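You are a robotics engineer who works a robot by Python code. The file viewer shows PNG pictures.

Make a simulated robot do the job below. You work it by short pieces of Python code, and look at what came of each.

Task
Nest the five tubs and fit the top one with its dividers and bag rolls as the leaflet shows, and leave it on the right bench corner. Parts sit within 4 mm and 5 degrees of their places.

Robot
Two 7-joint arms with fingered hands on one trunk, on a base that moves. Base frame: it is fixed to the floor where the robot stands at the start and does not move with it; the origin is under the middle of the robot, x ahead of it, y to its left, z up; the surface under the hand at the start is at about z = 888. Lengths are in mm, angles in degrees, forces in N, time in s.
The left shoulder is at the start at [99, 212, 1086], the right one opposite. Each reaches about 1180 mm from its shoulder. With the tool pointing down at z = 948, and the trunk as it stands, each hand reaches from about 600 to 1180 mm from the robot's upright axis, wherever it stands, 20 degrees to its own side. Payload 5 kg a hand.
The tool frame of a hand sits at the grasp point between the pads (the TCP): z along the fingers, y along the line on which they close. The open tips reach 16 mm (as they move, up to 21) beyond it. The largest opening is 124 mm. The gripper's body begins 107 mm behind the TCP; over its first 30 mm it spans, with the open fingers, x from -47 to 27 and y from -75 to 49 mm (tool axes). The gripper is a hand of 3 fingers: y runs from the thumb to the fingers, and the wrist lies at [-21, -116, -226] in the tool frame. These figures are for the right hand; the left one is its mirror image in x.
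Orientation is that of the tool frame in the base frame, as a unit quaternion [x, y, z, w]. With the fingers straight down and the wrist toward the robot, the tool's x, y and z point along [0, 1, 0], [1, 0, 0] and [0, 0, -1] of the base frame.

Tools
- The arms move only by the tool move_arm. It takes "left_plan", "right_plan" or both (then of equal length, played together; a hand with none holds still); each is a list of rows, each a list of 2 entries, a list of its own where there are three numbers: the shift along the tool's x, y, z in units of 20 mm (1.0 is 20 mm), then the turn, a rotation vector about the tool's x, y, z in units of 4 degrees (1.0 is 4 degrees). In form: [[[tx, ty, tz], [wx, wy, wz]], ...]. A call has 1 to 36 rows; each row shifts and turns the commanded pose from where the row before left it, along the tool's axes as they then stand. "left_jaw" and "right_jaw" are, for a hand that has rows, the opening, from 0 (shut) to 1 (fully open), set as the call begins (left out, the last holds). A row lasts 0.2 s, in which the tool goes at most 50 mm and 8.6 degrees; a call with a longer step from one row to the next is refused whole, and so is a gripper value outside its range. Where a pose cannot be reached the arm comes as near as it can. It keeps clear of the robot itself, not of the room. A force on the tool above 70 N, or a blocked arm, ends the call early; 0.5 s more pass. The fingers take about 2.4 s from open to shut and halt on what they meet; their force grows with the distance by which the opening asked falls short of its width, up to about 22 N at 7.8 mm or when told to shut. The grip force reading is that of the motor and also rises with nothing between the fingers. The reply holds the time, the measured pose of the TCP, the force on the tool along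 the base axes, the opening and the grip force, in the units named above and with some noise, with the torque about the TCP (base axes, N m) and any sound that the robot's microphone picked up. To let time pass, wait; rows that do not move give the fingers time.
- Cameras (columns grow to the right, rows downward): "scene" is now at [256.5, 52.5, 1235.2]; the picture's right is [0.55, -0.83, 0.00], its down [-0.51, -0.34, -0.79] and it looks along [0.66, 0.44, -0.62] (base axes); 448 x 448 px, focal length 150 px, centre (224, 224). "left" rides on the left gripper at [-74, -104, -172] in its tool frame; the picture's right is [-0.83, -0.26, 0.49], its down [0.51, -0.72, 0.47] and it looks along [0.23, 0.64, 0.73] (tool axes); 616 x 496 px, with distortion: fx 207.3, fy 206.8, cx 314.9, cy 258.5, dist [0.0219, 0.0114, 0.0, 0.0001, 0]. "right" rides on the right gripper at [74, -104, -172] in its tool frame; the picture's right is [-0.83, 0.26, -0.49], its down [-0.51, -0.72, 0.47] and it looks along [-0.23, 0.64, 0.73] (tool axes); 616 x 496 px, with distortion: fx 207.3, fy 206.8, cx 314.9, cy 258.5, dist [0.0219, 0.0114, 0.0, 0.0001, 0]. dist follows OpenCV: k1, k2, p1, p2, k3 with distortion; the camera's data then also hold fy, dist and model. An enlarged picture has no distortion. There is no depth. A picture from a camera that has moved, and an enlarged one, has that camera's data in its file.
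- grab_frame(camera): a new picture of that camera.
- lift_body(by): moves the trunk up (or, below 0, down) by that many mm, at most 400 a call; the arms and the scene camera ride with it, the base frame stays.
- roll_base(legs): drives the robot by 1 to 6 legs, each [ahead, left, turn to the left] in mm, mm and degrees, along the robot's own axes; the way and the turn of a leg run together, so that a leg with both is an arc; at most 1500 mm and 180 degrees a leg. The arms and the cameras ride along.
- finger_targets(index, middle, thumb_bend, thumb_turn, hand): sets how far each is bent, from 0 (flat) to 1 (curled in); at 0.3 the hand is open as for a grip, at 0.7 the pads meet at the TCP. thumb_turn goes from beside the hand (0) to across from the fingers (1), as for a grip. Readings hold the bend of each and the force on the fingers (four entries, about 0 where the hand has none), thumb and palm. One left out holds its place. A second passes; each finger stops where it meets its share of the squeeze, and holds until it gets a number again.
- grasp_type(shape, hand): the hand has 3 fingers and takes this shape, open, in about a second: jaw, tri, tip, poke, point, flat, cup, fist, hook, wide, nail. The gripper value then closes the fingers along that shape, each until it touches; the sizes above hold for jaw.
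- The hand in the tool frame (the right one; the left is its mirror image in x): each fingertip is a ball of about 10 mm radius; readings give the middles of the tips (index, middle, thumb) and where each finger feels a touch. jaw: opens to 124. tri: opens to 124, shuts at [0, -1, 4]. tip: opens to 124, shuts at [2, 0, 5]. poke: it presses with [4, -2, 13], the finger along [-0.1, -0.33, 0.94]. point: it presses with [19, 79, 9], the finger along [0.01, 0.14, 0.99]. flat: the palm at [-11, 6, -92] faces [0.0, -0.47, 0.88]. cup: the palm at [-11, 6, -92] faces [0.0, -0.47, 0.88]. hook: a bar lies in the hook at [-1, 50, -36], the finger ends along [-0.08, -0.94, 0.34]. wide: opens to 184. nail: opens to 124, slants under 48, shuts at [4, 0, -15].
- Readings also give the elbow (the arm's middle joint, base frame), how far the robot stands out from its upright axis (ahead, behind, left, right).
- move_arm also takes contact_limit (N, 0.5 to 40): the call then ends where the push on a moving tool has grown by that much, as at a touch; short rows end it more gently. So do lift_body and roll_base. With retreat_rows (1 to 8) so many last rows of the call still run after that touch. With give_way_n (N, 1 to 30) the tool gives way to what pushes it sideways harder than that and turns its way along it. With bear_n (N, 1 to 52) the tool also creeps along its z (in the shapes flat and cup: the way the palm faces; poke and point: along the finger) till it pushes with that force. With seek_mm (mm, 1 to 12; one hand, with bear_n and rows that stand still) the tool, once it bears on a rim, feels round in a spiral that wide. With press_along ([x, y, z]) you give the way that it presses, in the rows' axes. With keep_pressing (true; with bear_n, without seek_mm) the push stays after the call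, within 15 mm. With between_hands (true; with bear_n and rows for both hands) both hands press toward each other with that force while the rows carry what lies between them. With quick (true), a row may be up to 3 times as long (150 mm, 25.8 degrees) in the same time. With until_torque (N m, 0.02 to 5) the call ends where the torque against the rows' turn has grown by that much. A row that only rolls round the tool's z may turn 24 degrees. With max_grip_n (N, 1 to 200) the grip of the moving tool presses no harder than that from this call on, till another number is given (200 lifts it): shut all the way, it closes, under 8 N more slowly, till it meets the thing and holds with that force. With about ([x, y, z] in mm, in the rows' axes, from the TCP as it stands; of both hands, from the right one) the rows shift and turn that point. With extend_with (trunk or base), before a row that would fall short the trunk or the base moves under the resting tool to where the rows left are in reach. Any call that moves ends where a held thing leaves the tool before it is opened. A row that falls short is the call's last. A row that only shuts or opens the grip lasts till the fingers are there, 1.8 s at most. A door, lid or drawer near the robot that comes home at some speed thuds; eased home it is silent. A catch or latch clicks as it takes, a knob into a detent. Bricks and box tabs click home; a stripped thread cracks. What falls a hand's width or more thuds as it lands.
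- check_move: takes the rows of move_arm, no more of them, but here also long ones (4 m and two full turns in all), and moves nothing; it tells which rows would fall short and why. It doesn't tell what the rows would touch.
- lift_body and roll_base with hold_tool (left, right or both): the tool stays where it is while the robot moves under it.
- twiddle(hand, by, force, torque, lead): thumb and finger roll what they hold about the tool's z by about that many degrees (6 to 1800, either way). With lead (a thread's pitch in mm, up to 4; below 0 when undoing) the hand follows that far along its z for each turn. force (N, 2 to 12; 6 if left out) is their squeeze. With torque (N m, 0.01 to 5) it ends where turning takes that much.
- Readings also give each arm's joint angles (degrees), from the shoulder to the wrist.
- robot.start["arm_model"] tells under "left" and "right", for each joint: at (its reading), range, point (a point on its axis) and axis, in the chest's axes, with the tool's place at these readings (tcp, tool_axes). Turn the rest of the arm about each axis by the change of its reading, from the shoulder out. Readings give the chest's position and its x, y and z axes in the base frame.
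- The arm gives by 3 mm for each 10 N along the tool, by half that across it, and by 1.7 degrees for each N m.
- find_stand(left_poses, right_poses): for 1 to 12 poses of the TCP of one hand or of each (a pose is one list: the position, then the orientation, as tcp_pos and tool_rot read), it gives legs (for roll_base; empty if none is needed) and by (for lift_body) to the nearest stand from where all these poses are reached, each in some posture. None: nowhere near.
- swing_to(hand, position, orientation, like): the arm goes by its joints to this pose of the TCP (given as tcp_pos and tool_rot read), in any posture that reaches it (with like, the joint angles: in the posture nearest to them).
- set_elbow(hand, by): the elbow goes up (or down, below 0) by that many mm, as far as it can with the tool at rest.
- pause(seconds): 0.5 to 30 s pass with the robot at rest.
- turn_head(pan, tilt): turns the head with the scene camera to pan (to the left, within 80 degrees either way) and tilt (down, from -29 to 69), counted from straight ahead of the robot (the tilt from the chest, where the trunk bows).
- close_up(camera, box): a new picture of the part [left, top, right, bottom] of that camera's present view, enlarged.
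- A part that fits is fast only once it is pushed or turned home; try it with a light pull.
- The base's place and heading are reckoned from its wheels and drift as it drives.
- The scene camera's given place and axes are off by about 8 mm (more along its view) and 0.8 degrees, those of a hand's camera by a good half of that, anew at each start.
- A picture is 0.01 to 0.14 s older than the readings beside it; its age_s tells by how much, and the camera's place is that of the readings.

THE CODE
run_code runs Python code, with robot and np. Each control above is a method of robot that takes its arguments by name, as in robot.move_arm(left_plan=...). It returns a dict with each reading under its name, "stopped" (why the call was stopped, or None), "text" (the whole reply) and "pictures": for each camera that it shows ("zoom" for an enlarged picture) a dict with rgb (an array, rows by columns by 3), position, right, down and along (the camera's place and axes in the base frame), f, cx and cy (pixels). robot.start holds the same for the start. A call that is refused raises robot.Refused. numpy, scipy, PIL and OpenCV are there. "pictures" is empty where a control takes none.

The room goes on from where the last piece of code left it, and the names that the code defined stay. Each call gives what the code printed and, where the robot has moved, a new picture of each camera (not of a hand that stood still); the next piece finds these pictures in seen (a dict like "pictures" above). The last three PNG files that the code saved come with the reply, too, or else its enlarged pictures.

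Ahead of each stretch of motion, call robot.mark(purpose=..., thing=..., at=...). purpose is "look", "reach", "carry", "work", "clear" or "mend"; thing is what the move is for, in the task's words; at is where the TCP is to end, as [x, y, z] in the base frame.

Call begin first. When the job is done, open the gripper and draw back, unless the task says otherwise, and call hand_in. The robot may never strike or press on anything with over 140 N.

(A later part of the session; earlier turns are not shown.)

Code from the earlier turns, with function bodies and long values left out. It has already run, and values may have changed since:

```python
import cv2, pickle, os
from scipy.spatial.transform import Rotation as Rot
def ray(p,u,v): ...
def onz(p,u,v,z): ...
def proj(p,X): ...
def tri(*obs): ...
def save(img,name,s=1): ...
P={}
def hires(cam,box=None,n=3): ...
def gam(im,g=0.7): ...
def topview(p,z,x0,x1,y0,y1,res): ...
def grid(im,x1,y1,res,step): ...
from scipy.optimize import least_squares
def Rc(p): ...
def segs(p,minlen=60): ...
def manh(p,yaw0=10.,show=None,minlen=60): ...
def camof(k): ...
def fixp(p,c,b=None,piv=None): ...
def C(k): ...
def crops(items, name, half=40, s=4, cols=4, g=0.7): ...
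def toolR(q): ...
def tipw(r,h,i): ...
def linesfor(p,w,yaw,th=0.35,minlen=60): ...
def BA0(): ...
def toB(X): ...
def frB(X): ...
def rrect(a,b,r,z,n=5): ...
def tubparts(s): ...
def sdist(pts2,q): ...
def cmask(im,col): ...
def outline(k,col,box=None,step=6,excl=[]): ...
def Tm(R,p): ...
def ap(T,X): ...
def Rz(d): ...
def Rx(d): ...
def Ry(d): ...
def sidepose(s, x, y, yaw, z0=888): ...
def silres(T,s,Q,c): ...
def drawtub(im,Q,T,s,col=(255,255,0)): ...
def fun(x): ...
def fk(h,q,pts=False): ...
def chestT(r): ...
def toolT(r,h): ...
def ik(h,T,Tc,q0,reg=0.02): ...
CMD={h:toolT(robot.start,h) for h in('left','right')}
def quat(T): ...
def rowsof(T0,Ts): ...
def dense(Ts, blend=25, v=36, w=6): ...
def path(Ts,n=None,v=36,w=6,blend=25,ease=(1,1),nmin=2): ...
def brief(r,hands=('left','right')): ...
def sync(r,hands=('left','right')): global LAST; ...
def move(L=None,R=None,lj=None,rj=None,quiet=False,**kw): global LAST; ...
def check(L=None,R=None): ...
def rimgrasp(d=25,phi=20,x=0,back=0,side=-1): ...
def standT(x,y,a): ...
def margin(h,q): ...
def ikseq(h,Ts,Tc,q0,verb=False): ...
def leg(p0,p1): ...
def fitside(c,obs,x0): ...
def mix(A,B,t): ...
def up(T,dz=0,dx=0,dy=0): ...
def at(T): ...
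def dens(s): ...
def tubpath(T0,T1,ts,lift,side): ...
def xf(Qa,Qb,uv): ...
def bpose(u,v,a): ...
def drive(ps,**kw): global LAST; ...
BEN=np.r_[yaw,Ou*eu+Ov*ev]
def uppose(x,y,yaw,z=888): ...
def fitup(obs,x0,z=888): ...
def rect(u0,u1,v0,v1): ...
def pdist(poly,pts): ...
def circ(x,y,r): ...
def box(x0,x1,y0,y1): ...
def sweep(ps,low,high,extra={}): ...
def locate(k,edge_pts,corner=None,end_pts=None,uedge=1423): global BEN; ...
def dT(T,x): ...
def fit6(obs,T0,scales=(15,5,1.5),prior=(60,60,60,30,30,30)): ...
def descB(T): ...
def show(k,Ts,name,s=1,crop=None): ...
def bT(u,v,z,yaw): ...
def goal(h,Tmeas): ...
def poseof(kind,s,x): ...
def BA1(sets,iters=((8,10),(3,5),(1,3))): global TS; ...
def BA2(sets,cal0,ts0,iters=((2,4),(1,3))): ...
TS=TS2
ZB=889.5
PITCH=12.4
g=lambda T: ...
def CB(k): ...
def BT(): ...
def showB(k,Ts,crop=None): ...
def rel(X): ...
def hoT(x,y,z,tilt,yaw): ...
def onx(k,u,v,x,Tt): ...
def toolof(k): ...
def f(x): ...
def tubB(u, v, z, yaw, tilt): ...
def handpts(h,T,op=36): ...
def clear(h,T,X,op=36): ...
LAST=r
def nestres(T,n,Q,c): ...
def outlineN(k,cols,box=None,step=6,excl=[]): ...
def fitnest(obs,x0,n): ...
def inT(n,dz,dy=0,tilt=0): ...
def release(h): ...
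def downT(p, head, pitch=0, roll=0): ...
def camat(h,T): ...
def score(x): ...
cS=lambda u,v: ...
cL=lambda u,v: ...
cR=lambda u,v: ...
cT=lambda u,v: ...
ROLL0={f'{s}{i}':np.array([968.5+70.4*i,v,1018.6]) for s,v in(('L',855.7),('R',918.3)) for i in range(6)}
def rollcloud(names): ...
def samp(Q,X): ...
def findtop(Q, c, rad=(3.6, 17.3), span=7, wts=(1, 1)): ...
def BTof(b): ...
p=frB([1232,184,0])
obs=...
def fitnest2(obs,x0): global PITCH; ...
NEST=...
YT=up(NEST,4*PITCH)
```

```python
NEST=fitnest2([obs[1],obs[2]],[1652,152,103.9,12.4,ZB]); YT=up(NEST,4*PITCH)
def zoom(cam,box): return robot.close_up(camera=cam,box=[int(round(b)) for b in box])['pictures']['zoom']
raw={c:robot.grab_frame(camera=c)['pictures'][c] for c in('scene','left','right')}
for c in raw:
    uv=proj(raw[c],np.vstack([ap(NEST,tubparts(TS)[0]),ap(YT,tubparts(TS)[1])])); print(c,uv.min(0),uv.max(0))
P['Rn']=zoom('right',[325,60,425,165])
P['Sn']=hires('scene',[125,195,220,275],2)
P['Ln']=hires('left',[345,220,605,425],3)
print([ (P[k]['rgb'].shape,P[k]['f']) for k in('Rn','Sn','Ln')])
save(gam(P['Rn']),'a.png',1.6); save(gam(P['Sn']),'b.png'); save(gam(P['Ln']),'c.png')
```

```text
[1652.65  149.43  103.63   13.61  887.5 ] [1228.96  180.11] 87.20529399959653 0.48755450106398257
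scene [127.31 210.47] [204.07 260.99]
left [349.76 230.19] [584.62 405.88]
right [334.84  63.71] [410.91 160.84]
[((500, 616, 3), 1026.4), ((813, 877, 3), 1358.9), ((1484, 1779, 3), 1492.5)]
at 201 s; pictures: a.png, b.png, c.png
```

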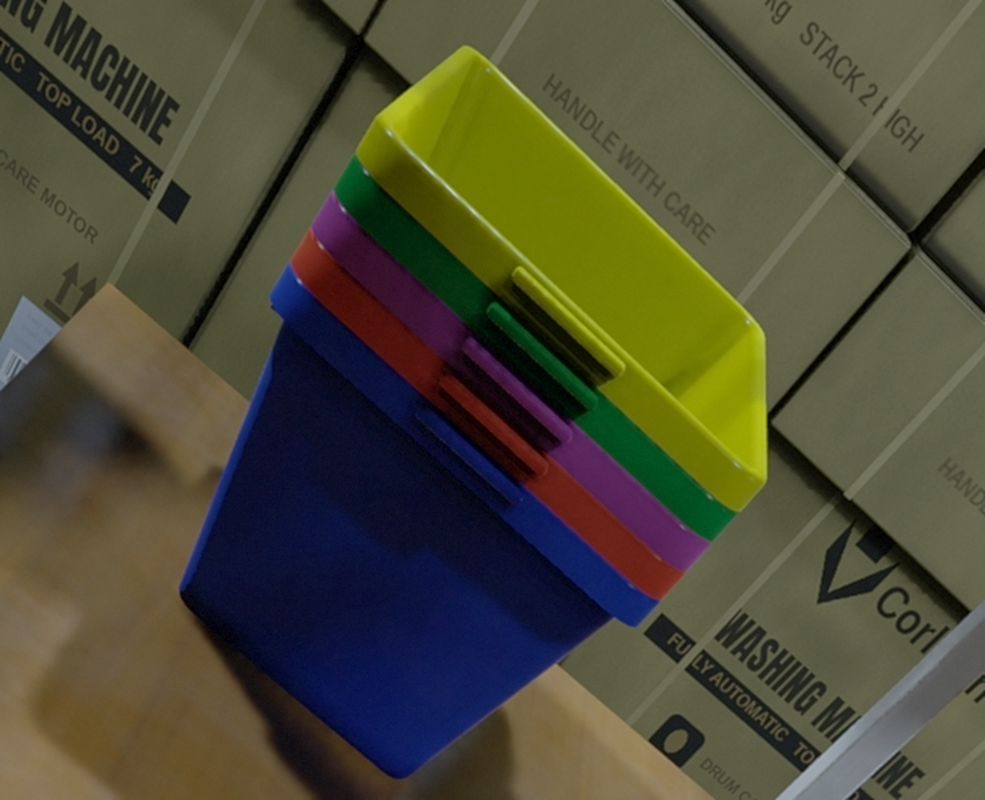

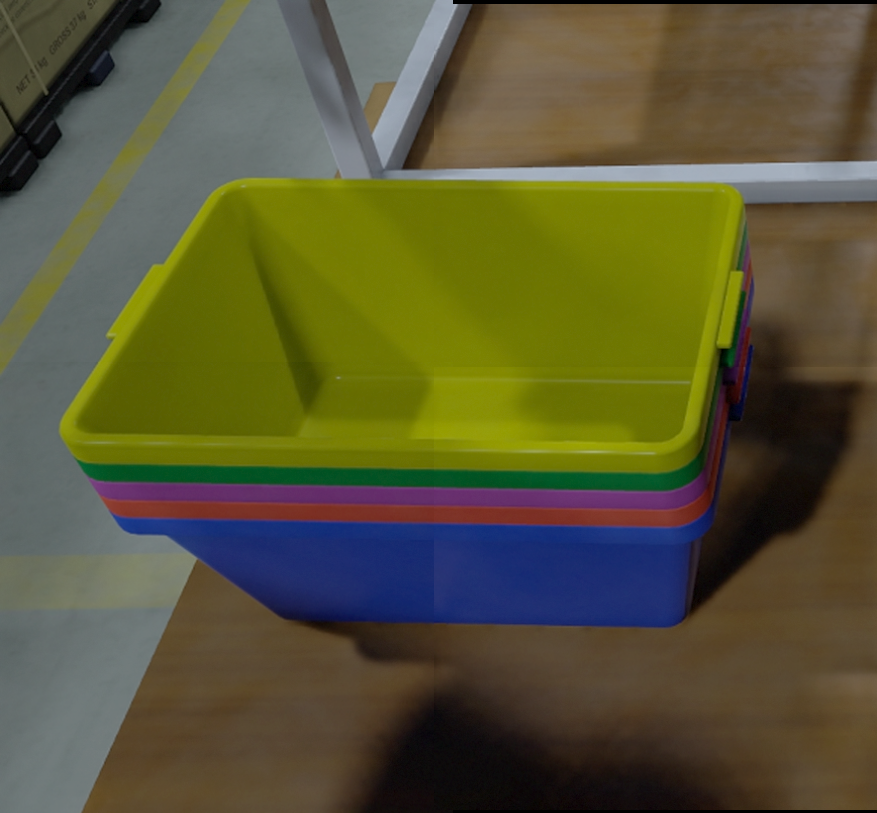

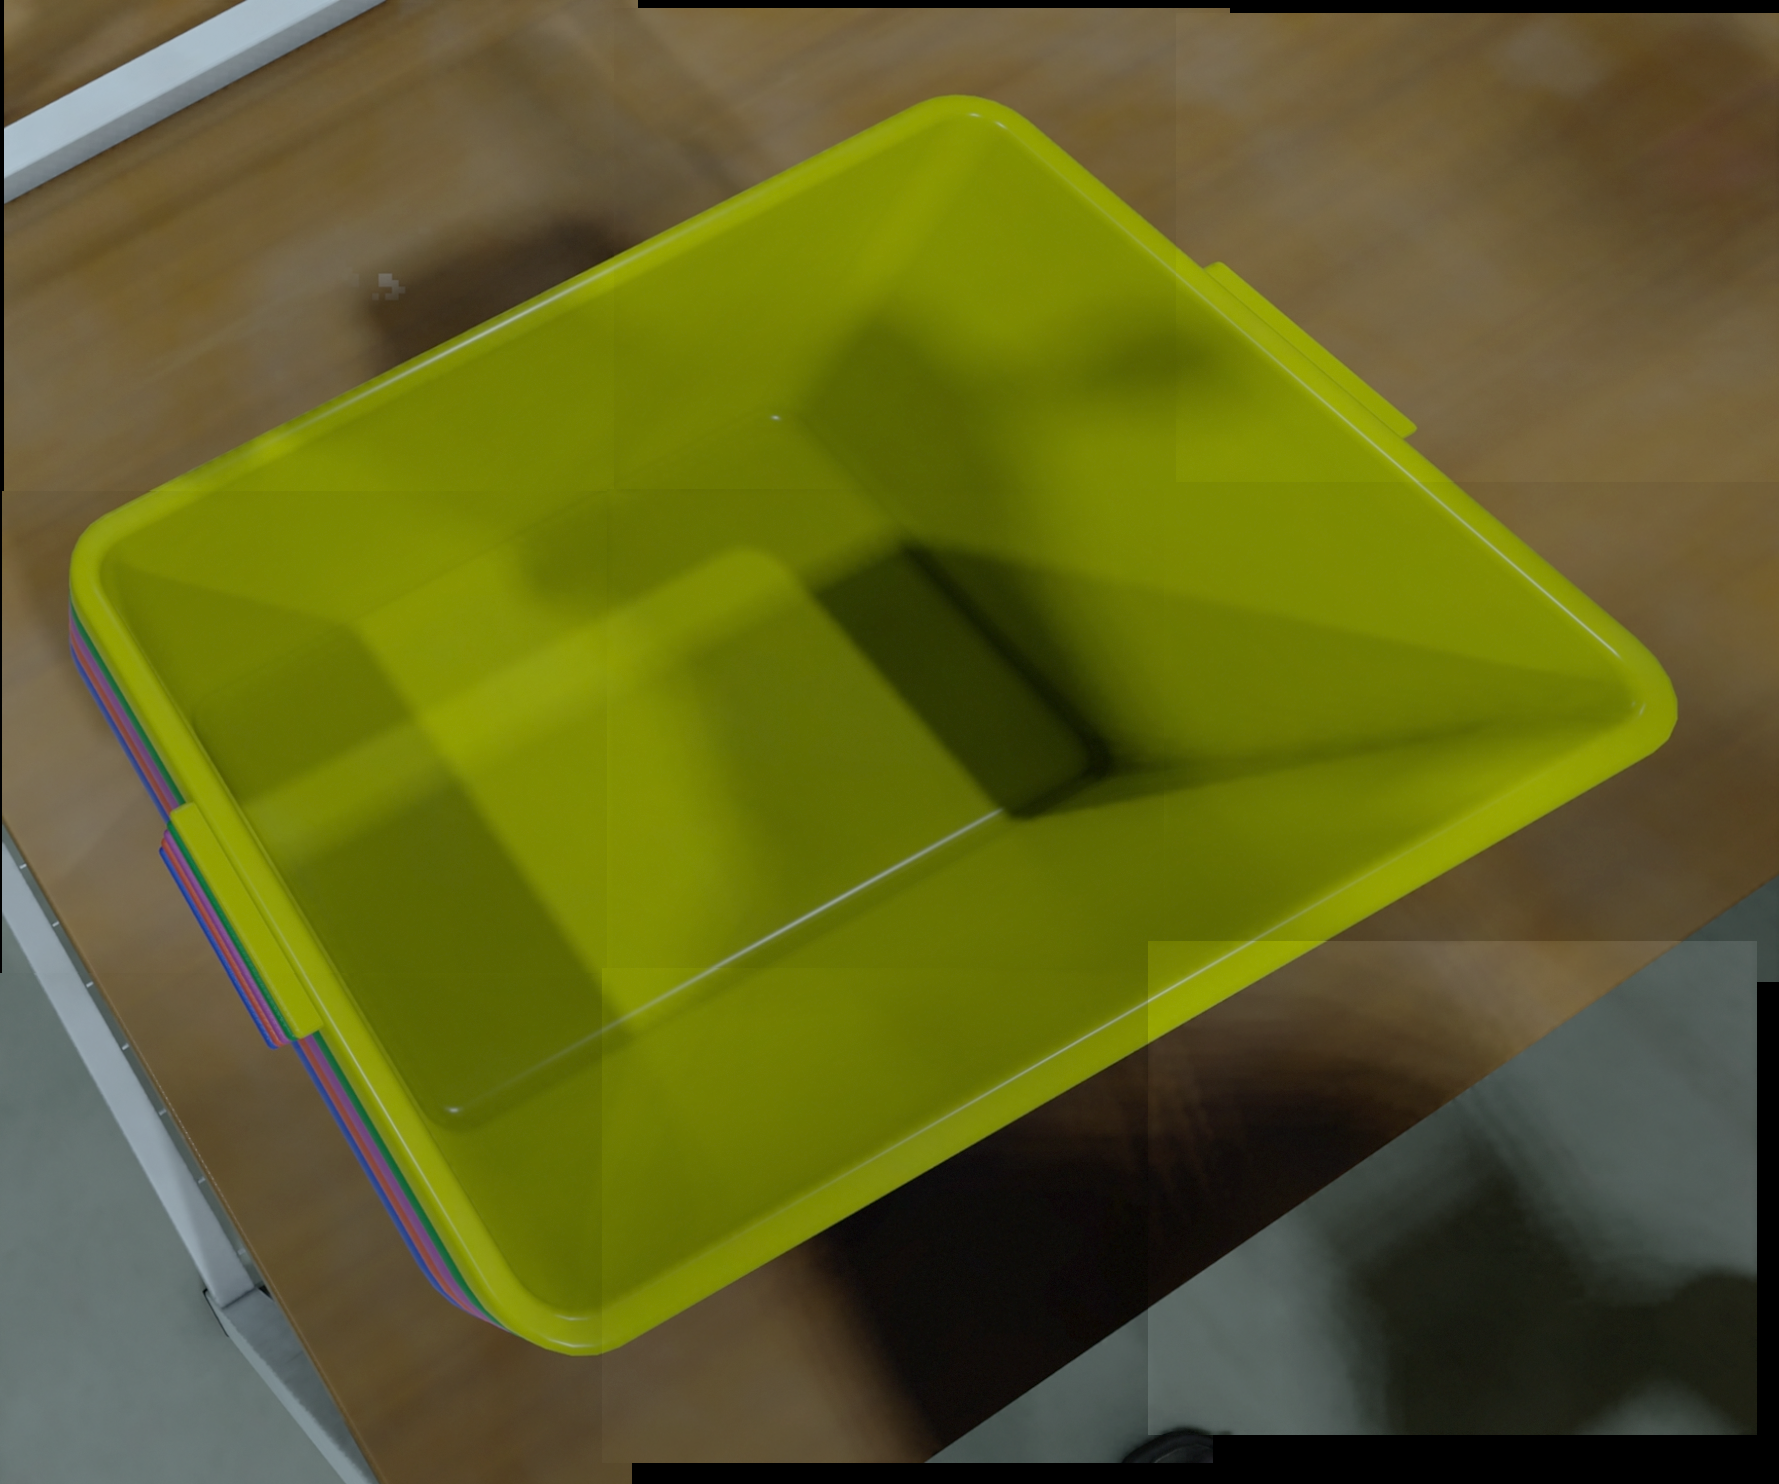

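```python
P['Rd']=hires('right',[160,225,460,440],3)
print(P['Rd']['rgb'].shape,P['Rd']['f'])
save(gam(P['Rd'],0.55),'a.png')
P['Sd']=hires('scene',[325,215,365,265],1); save(gam(P['Sd'],0.55),'b.png',2)
```

```text
(1371, 1830, 3) 1275.2
at 201 s; pictures: a.png, b.png
```

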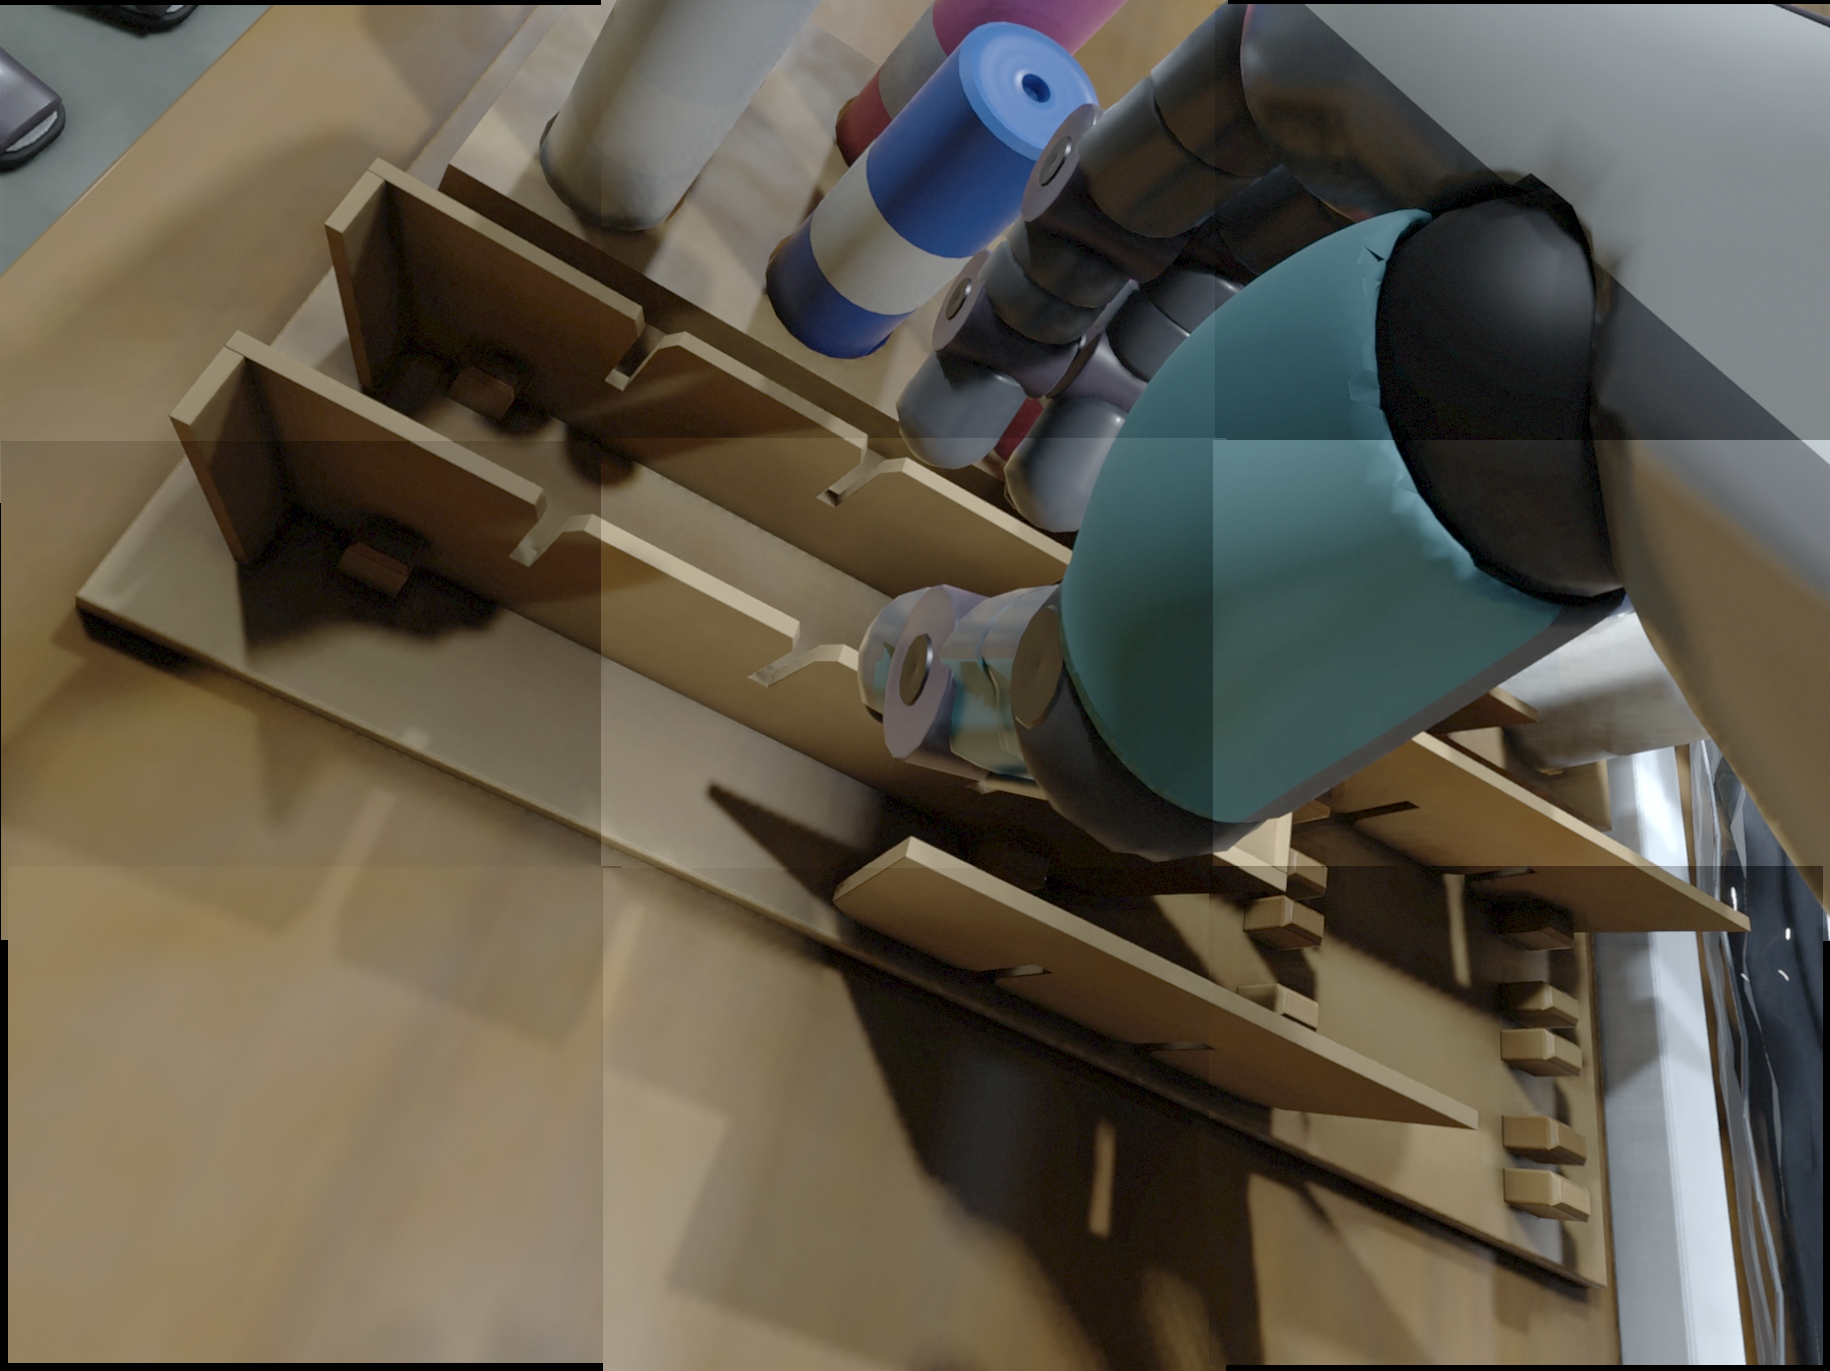

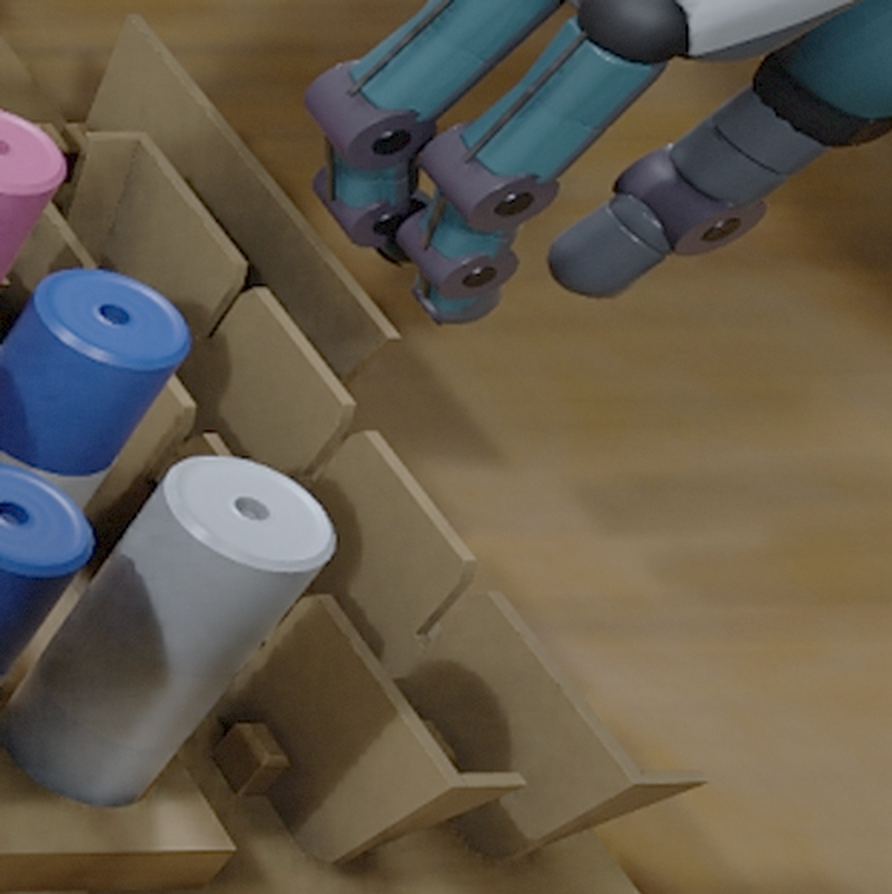

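```python
QR,QS=C('Rd'),C('Sd')
pairs={'near end back':((238,331),(632/2,783/2)),'tab end':((171,416),(706/2,783/2)),'slot1 near front':((535,505),(498/2,592/2)),'slot1 far front':((582,528),(473/2,560/2)),'slot2 near front':((793,638),(378/2,432/2)),'slot2 far front':((836,660),(354/2,404/2)),'far end front':((1287,890),(146/2,133/2))}
for n,(a,b) in pairs.items():
    X,e=tri((QR,*a),(QS,*b)); print(n,np.round(toB(X),1),e,'| R@954.5',np.round(toB(onz(QR,*a,954.5)),1),'S',np.round(toB(onz(QS,*b,954.5)),1))
for n,a in {'B back s1':(544,490),'B back s1f':(593,513),'B back s2':(800,622),'B back s2f':(843,644),'B tab in':(188,425),'B seam':(226,346),'A near end':(378,158),'A tab':(326,224),'A s1':(633,319),'A s1f':(679,345),'A s2':(863,447),'A s2f':(902,471),'S3 near f':(908,853),'S3 near b':(911,837),'S3 far f':(1477,1129),'S3 far b':(1477,1113),'S2 far f':(1749,930),'S2 far b':(1747,917),'S2 mid f':(1412,744),'S2 mid b':(1418,733),'S1 far':(1536,720)}.items():
    print(n,np.round(toB(onz(QR,*a,954.5)),1))
def onv(Q,a,v):
    o,d=ray(Q,*a); o=toB(o); d=d@Rz(BEN[0]); return o+d*(v-o[1])/d[1]
for n,a in {'slot1 bottom a':(509,558),'slot1 bottom b':(530,566),'slot2 bottom a':(748,677),'slot2 bottom b':(768,686),'bottom edge':(600,654),'bottom edge2':(850,779),'chamf':(541,518),'chamf2':(563,531)}.items(): print(n,np.round(onv(QR,a,1030.5),1))
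print(descB(toolT(LAST,'right')),descB(CMD['right']))
```

```text
near end back [1364.2 1025.7  955.3] [0.4, 0.4] | R@954.5 [1364.  1025.1  954.5] S [1364.  1026.7  954.5]
tab end [1364.2 1045.3  954.9] [0.5, 0.5] | R@954.5 [1363.8 1044.9  954.5] S [1364.4 1046.   954.5]
slot1 near front [1300.5 1029.4  955.2] [0.6, 0.6] | R@954.5 [1299.9 1028.8  954.5] S [1300.6 1030.2  954.5]
slot1 far front [1289.7 1029.1  955.5] [0.1, 0.1] | R@954.5 [1289.5 1028.6  954.5] S [1289.1 1030.1  954.5]
slot2 near front [1240.9 1029.8  956. ] [0.6, 0.6] | R@954.5 [1239.8 1028.9  954.5] S [1240.3 1031.3  954.5]
slot2 far front [1229.8 1029.5  955.6] [0.2, 0.2] | R@954.5 [1229.1 1028.9  954.5] S [1229.  1030.6  954.5]
far end front [1106.6 1029.7  956.4] [0.9, 0.9] | R@954.5 [1103.9 1028.5  954.5] S [1105.8 1031.1  954.5]
B back s1 [1299.8 1025.2  954.5]
B back s1f [1288.9 1024.8  954.5]
B back s2 [1239.6 1025.1  954.5]
B back s2f [1228.8 1025.1  954.5]
B tab in [1360.6 1045.   954.5]
B seam [1364.  1028.8  954.5]
A near end [1364.   976.8  954.5]
A tab [1363.8  996.5  954.5]
A s1 [1300.7  980.5  954.5]
A s1f [1288.9  980.6  954.5]
A s2 [1239.8  980.2  954.5]
A s2f [1228.6  980.6  954.5]
S3 near f [1201.2 1057.8  954.5]
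S3 near b [1201.5 1054.7  954.5]
S3 far f [1042.9 1058.5  954.5]
S3 far b [1042.8 1055.3  954.5]
S2 far f [931.6 975.3 954.5]
S2 far b [931.7 971.8 954.5]
S2 mid f [1065.7  976.8  954.5]
S2 mid b [1063.6  972.8  954.5]
S1 far [1017.6  948.9  954.5]
slot1 bottom a [1297.2 1030.5  927.6]
slot1 bottom b [1292.6 1030.5  928.9]
slot2 bottom a [1238.1 1030.5  927.9]
slot2 bottom b [1233.1 1030.5  928.5]
bottom edge [1265.6 1030.5  899.2]
bottom edge2 [1194.8 1030.5  897.5]
chamf [1297.6 1030.5  954.2]
chamf2 [1292.5 1030.5  953.4]
(array([1241.72, 1029.75, 1031.5 ]), array([179.66,   0.05,   0.01])) (array([1241., 1030., 1030.]), array([180.,   0.,  -0.]))
at 201 s; pictures: none, as the robot has not moved
```

```python
Tg=downT([1241,1027.6,946.5],90); G=goal('right',Tg)
print(clear('right',Tg,rollcloud(list(ROLL0)),22))
robot.mark(purpose='reach',thing='long divider',at=at(Tg))
r=move(R=path([CMD['right'],G],v=22))
r=move(R=[G],rj=0,max_grip_n=12)
print(descB(toolT(r,'right')))
P['R31']=hires('right',[160,225,460,440],2); save(gam(P['R31'],0.55),'a.png')
```

```text
20.872040292368816
t 202.8 stopped: None | base [2196.4, 575.4, -163.8] out [784.0, 260.0, 726.0, 797.0] trunk [-563.0, 1.0]
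  right tcp [1424.3, 966.3, 946.6] off [0.55 0.53 1.6 ] 0.1deg F [-1.7, 1.0, 1.5] M [-0.14, 0.03, -0.05] w 21.6 gf 0.1 ff [0.0, 2.1, 0.0, 0.0, 0.0, 0.0]
    q [61.8, 60.8, -57.4, 57.2, 112.1, -88.0, -101.0] elbow [1805.3, 1103.8, 1241.6] tips [[8.1, 21.6, 4.4], [-14.7, 19.9, 5.7], [-0.1, -22.1, 4.4]]
  * right_touch [None, [-16.0, 52.0, -11.4], None]
  * right joints allow a turn about the tool's z of [250.0, -80.0]
t 204.1 stopped: None | base [2196.4, 575.4, -163.8] out [784.0, 260.0, 726.0, 796.0] trunk [-563.0, 1.0]
  right tcp [1424.9, 965.3, 945.9] off [ 1.15 -0.47  0.9 ] 0.1deg F [0.0, -2.4, 0.2] M [-0.05, -0.04, -0.01] w 0.1 gf 12.0 ff [7.1, 2.7, 0.0, 0.0, 7.2, 0.1]
    q [61.8, 60.9, -57.4, 57.4, 112.0, -87.9, -100.8] elbow [1805.3, 1103.8, 1241.6] tips [[8.9, 7.7, 6.3], [-16.4, 9.3, 5.3], [0.3, -12.4, 3.8]]
  * left_mean force [0.03, -0.06, -0.01]
  * right_mean force [0.32, -0.1, 0.5]
  * right_touch [[9.4, 0.2, 5.8], [-16.0, 1.1, 6.1], [0.2, -2.6, 2.9]]
  * right joints allow a turn about the tool's z of [250.0, -80.0]
(array([1241.25, 1027.08,  945.9 ]), array([-179.77,   -0.03,    0.01]))
at 204 s; pictures: scene, right, a.png
```

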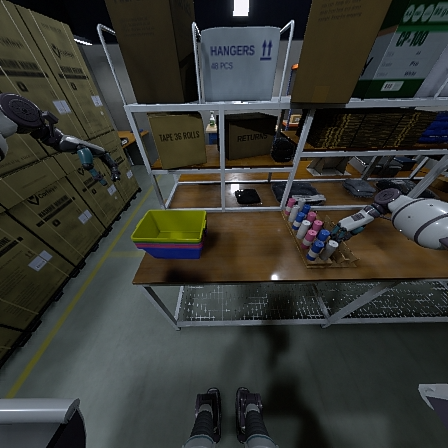

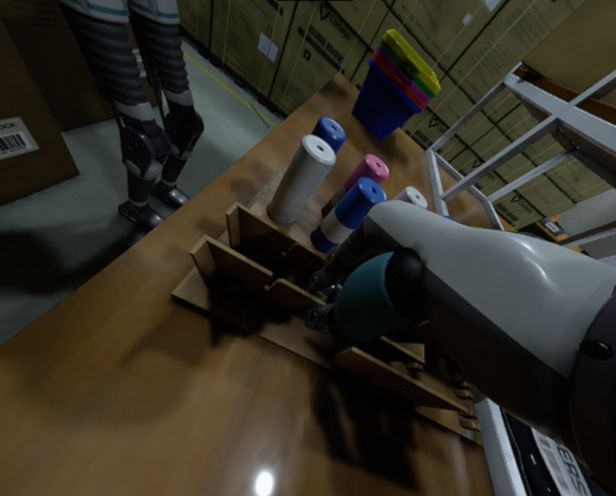

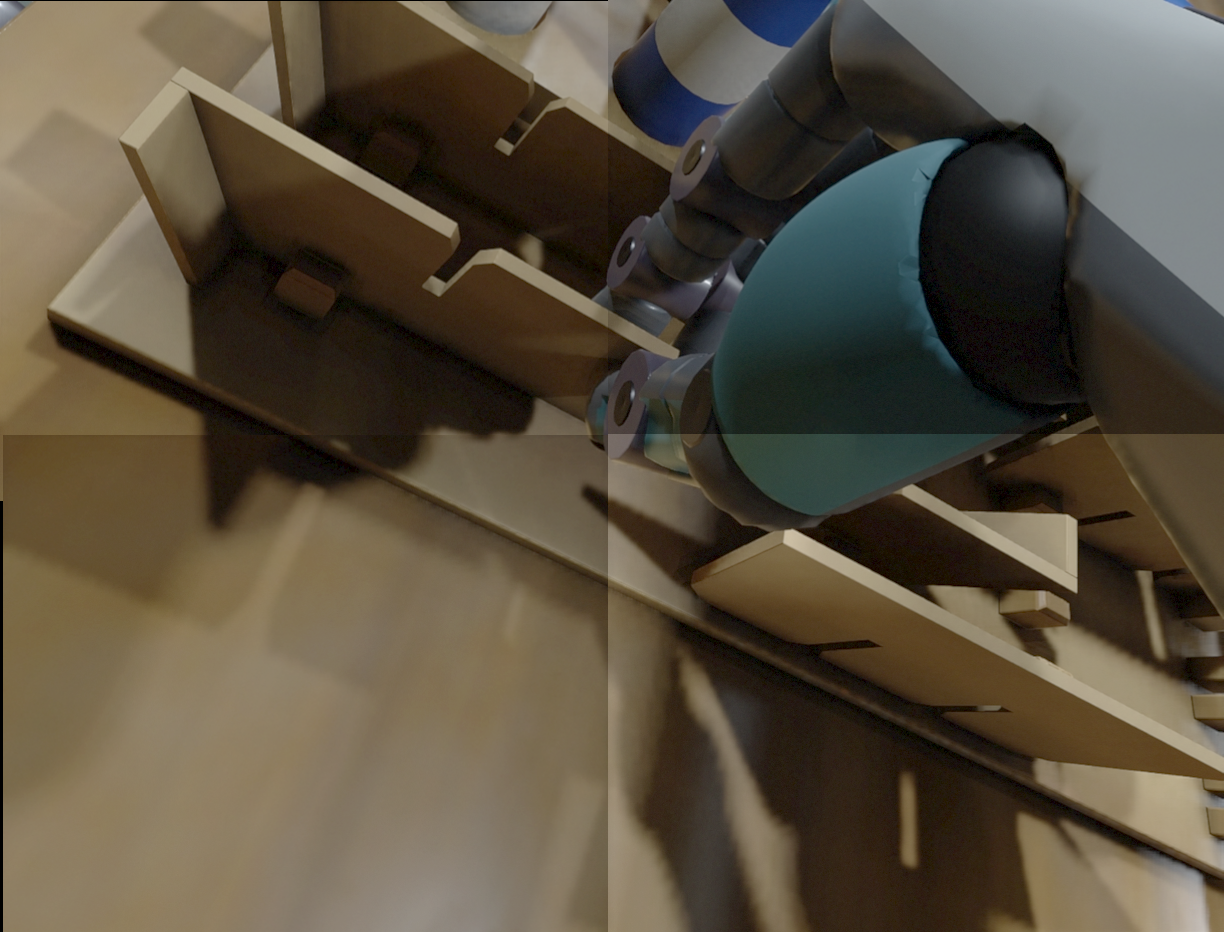

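```python
T30=Tm(Rz(BEN[0])@Rot.from_euler('xyz',[179.66,0.05,0.01],degrees=True).as_matrix(),frB([1241.72,1029.75,1031.5]))
Ti=np.linalg.inv(T30)
for n,(a,b) in {'idx PIP':((1058,160),(256,101.5)),'idx DIP':((958,297),(239,136.5)),'thumb IP':((915,668),(360,114.5))}.items():
    X,e=tri((QR,*a),(QS,*b)); print(n,np.round(ap(Ti,X),1),e)
P['S31']=hires('scene',[322,205,382,265],2); save(gam(P['S31'],0.55),'b.png',1.3)
P['R31h']=hires('right',[270,180,450,370],2); save(gam(P['R31h'],0.55),'c.png')
Q=C('R31')
for n,a in {'B near back':(181,68),'B tab':(121,141),'B s1 front':(449,238),'B s1f':(495,263),'B far front':(1077,591),'B far tab':(1077,517),'A s1':(526,84),'A s1f':(562,109),'S3 nf':(786,546),'S3 nb':(789,530)}.items(): print(n,np.round(toB(onz(Q,*a,955)),1))
```

```text
idx PIP [ 22.7  39.  -41.8] [0.4, 0.4]
idx DIP [ 19.8  29.6 -12.1] [0.1, 0.1]
thumb IP [ 12.  -36.1 -20.4] [0.3, 0.3]
B near back [1363.9 1027.9  955. ]
B tab [1362.9 1048.4  955. ]
B s1 front [1299.4 1031.9  955. ]
B s1f [1287.8 1031.7  955. ]
B far front [1102.3 1031.9  955. ]
B far tab [1100.2 1010.4  955. ]
A s1 [1300.   981.1  955. ]
A s1f [1288.7  981.8  955. ]
S3 nf [1199.4 1058.9  955. ]
S3 nb [1199.3 1055.1  955. ]
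at 204 s; pictures: b.png, c.png
```

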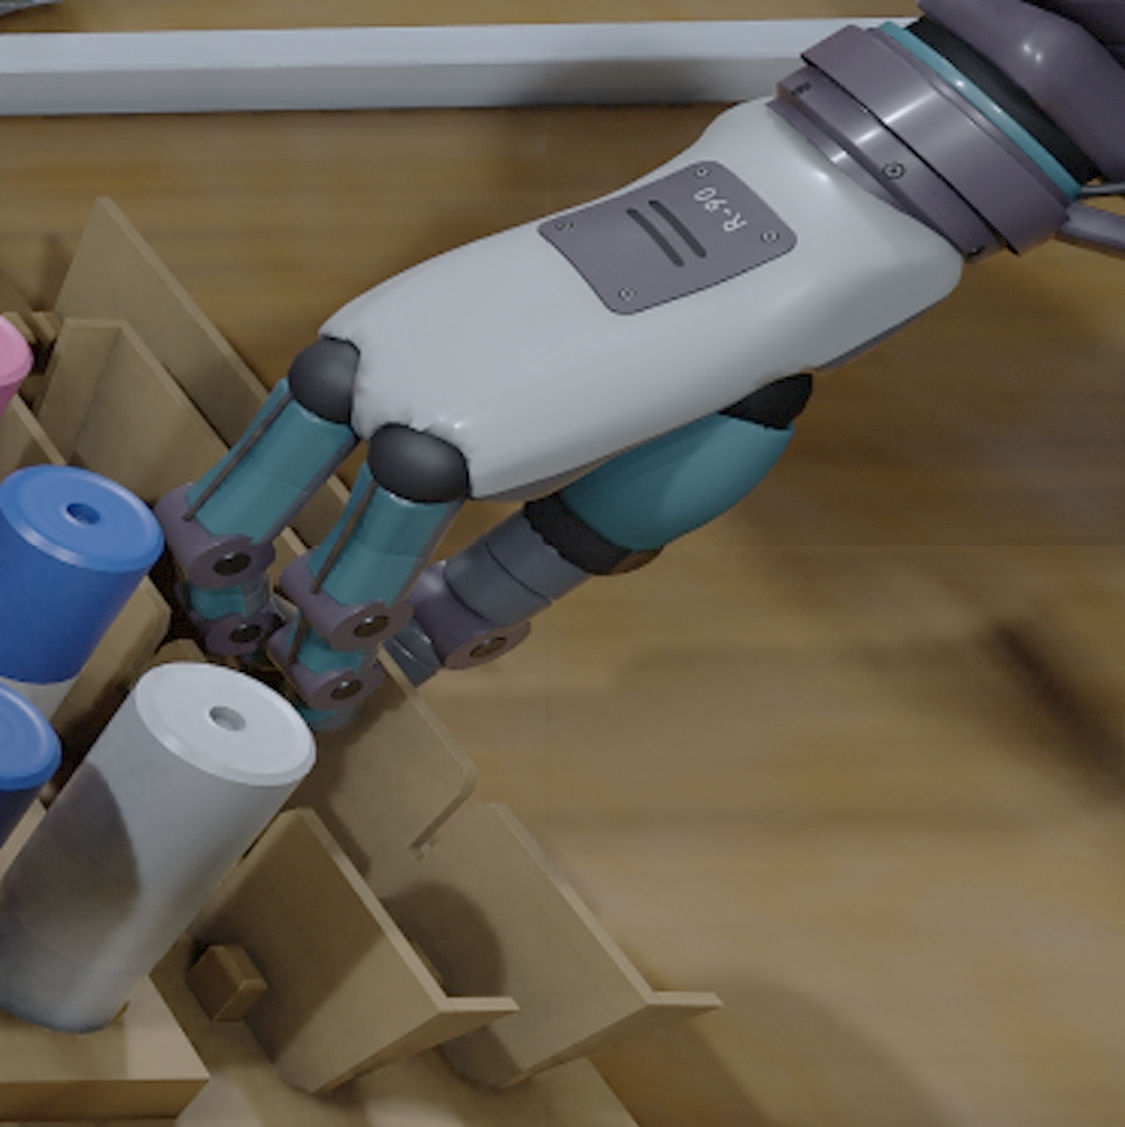

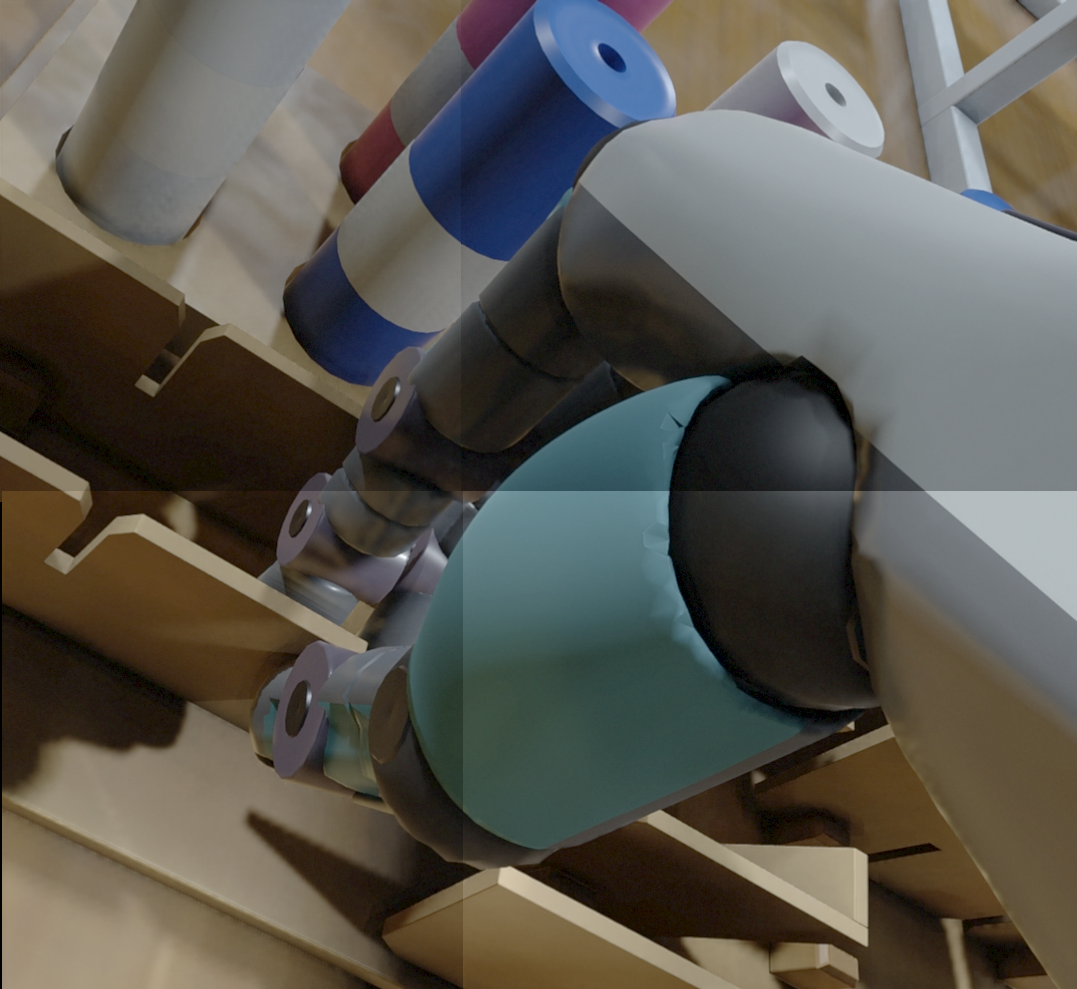

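```python
T31=toolT(LAST,'right')
for n,a,x in [('mid PIP',(196,70),-5),('mid DIP',(192.5,112.5),-6),('idx PIP',(256,101.5),22.7),('idx DIP',(239,136.5),19.8)]: print('op22',n,np.round(onx('Sd',*a,x,T30),1))
for n,a,x in [('mid PIP',(231,561),-5),('mid DIP',(246,634),-6),('idx PIP',(372,625),22.7),('idx DIP',(345,686),19.8),('th IP',(488,646),12),('mid MCP',(325,378),-16),('idx MCP',(418,462),14)]: print('shut',n,np.round(onx('S31',a[0]/1.3,a[1]/1.3,x,T31),1))
for n,(a,b) in {'idx PIP':((385,398),(372,625)),'idx DIP':((300,517),(345,686)),'thumb IP':((298,707),(488,646)),'thumb MCP':((388,718),(625,560))}.items():
    X,e=tri((C('R31h'),*a),(C('S31'),b[0]/1.3,b[1]/1.3)); print(n,np.round(ap(np.linalg.inv(T31),X),1),e)
# long divider model: frame at middle of the top edge, x along, y across, z up
LD=dict(L=129.6,Lb=118.6,H=61.5,t=1.9)
def ldlines():
    L,Lb,H,t=LD['L'],LD['Lb'],LD['H'],LD['t']; out=[]
    for y in(-t,t):
        pts=[[-L,y,0]]
        for c in(-60.2,0,60.2): pts+=[[c-5.5,y,0],[c-2.4,y,-5],[c-2.4,y,-31],[c+2.4,y,-31],[c+2.4,y,-5],[c+5.5,y,0]]
        pts+=[[L,y,0],[Lb,y,-H],[-Lb,y,-H],[-L,y,0]]; out.append(np.array(pts,float))
    for s in(-1,1): out.append(np.array([[s*L,s*t,0],[s*L,s*18,0],[s*(L-3.6),s*18,0],[s*(L-3.6),s*t,0]],float)); out.append(np.array([[s*L,s*18,0],[s*Lb,s*18,-H],[s*Lb,s*t,-H]],float))
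    return out
def drawl(im,Q,T,lines,col=(255,0,255),s=1):
    for l in lines: cv2.polylines(im,[np.round(proj(Q,ap(T,l))*s*16+(s-1)*8).astype(np.int32)],False,col,1,cv2.LINE_AA,4)
    return im
DB=bT(1234,1029.5,955.3,0)
save(drawl(gam(P['R31'],0.55).copy(),C('R31'),DB,ldlines()),'a.png')
save(drawl(gam(P['S31'],0.55).copy(),C('S31'),DB,ldlines()),'b.png',1.3)
```

```text
op22 mid PIP [ -5.   52.5 -38.8]
op22 mid DIP [-6.  36.4 -5.6]
op22 idx PIP [ 22.7  38.5 -41.3]
op22 idx DIP [ 19.8  29.8 -12.3]
shut mid PIP [ -5.   44.3 -37.5]
shut mid DIP [-6.  24.1 -5.3]
shut idx PIP [ 22.7  23.2 -41.2]
shut idx DIP [ 19.8  14.2 -12.4]
shut th IP [ 12.  -26.6 -19. ]
shut mid MCP [-16.   41.6 -96.9]
shut idx MCP [ 14.   33.6 -94.9]
idx PIP [ 22.8  23.9 -42.2] [0.6, 0.6]
idx DIP [ 19.4  14.1 -12.2] [0.2, 0.2]
thumb IP [ 12.3 -25.5 -20.2] [0.6, 0.6]
thumb MCP [ 15.6 -39.8 -57.9] [0.3, 0.3]
at 204 s; pictures: a.png, b.png
```

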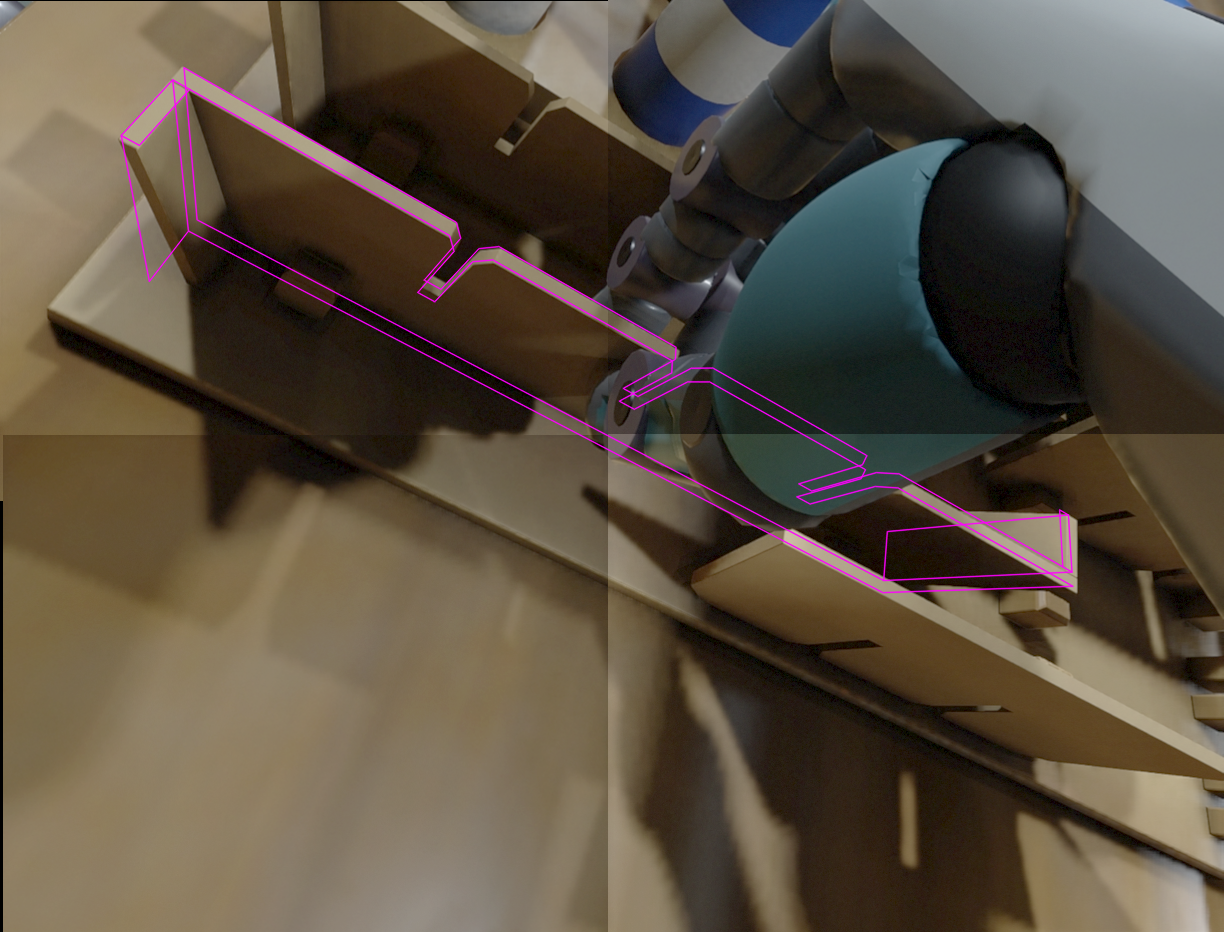

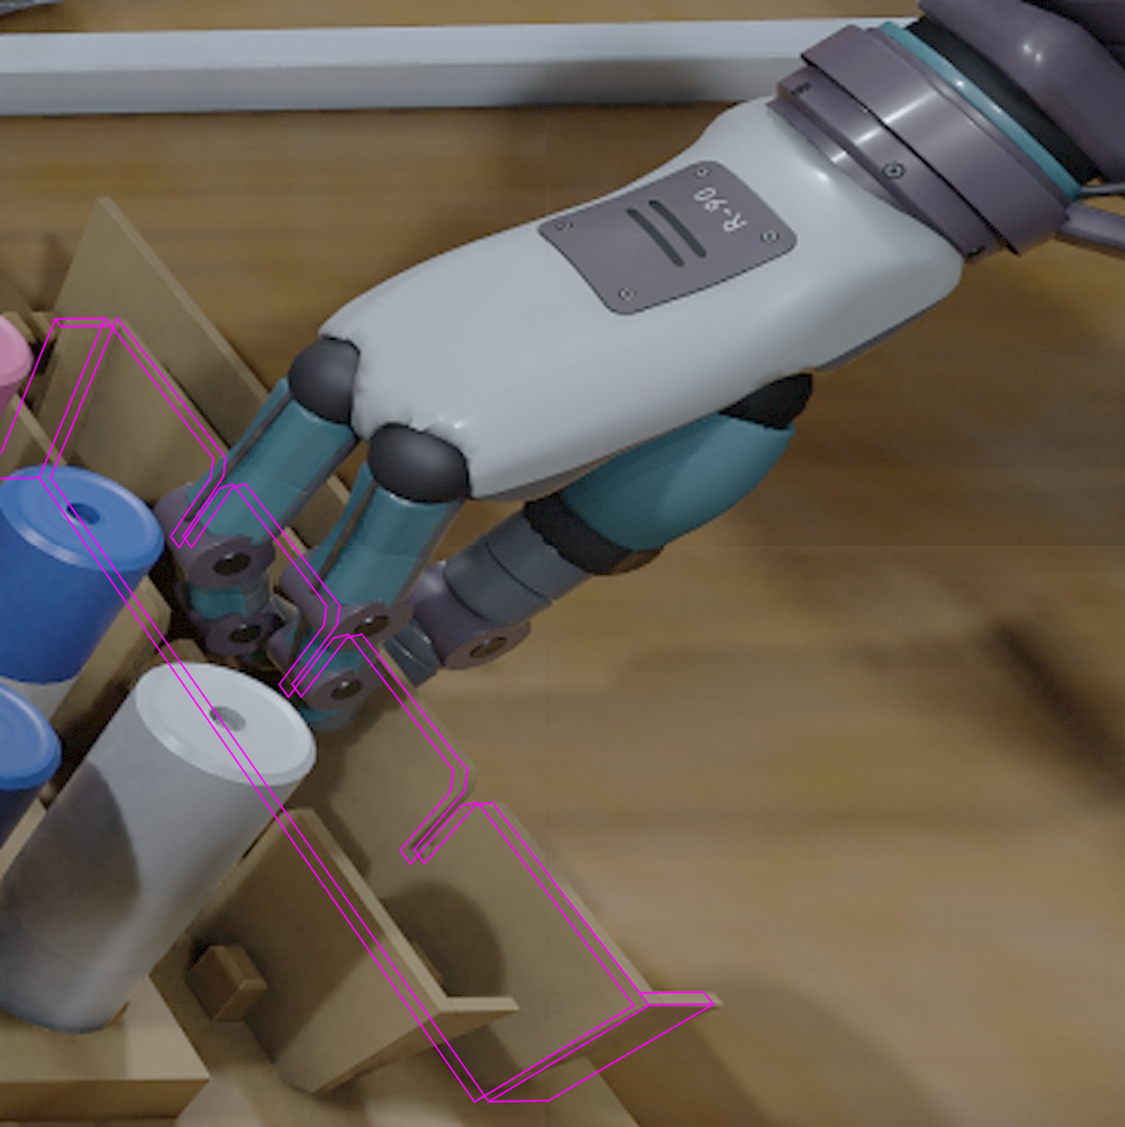

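```python
print(np.round(onv(QR,(236,557),1045),1),np.round(onv(QR,(363,385),996.6),1),np.round(onv(C('R31'),(187,280),1047.5),1))
print('A bottom near corner',np.round(onv(QS,(338/2,861/2),977.5),1),np.round(onv(C('S31'),(320/1.3,1091/1.3),977.5),1),'B',np.round(onv(QS,(512/2,858/2),1026.5),1),np.round(onv(C('S31'),(510/1.3,1086/1.3),1028),1))
print('A bottom edge',np.round(onv(QS,(300/2,843/2),977.5),1),np.round(onv(QS,(270/2,800/2),977.5),1))
print('S3 pts',[np.round(onv(QR,a,1058),1) for a in[(908,853),(836,900),(1270,1108),(1477,1129),(975,970),(1052,973),(1130,1043),(1213,1049)]])
print('tray corner',np.round(toB(onz(QR,76,597,892.5)),1),np.round(toB(onz(QR,1605,1283,892.5)),1))
save(gam(P['Rd'],0.4)[130:640,130:640],'a.png',2)
```

```text
[1345.6 1045.   896.8] [1344.7  996.6  894.5] [1344.2 1047.5  905.5]
A bottom near corner [1356.2  977.5  906.3] [1356.5  977.5  906.5] B [1355.9 1026.5  905.9] [1356.  1028.   906.7]
A bottom edge [1344.8  977.5  897.6] [1330.   977.5  896.8]
S3 pts [array([1201.5, 1058. ,  955.2]), array([1190.6, 1058. ,  901.2]), array([1051.5, 1058. ,  894.3]), array([1041.1, 1058. ,  952.9]), array([1147.8, 1058. ,  896.4]), array([1142.1, 1058. ,  921.8]), array([1098.7, 1058. ,  894.9]), array([1093.5, 1058. ,  921.2])]
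tray corner [1367.  1063.9  892.5] [ 924.  1062.6  892.5]
at 204 s; pictures: a.png
```

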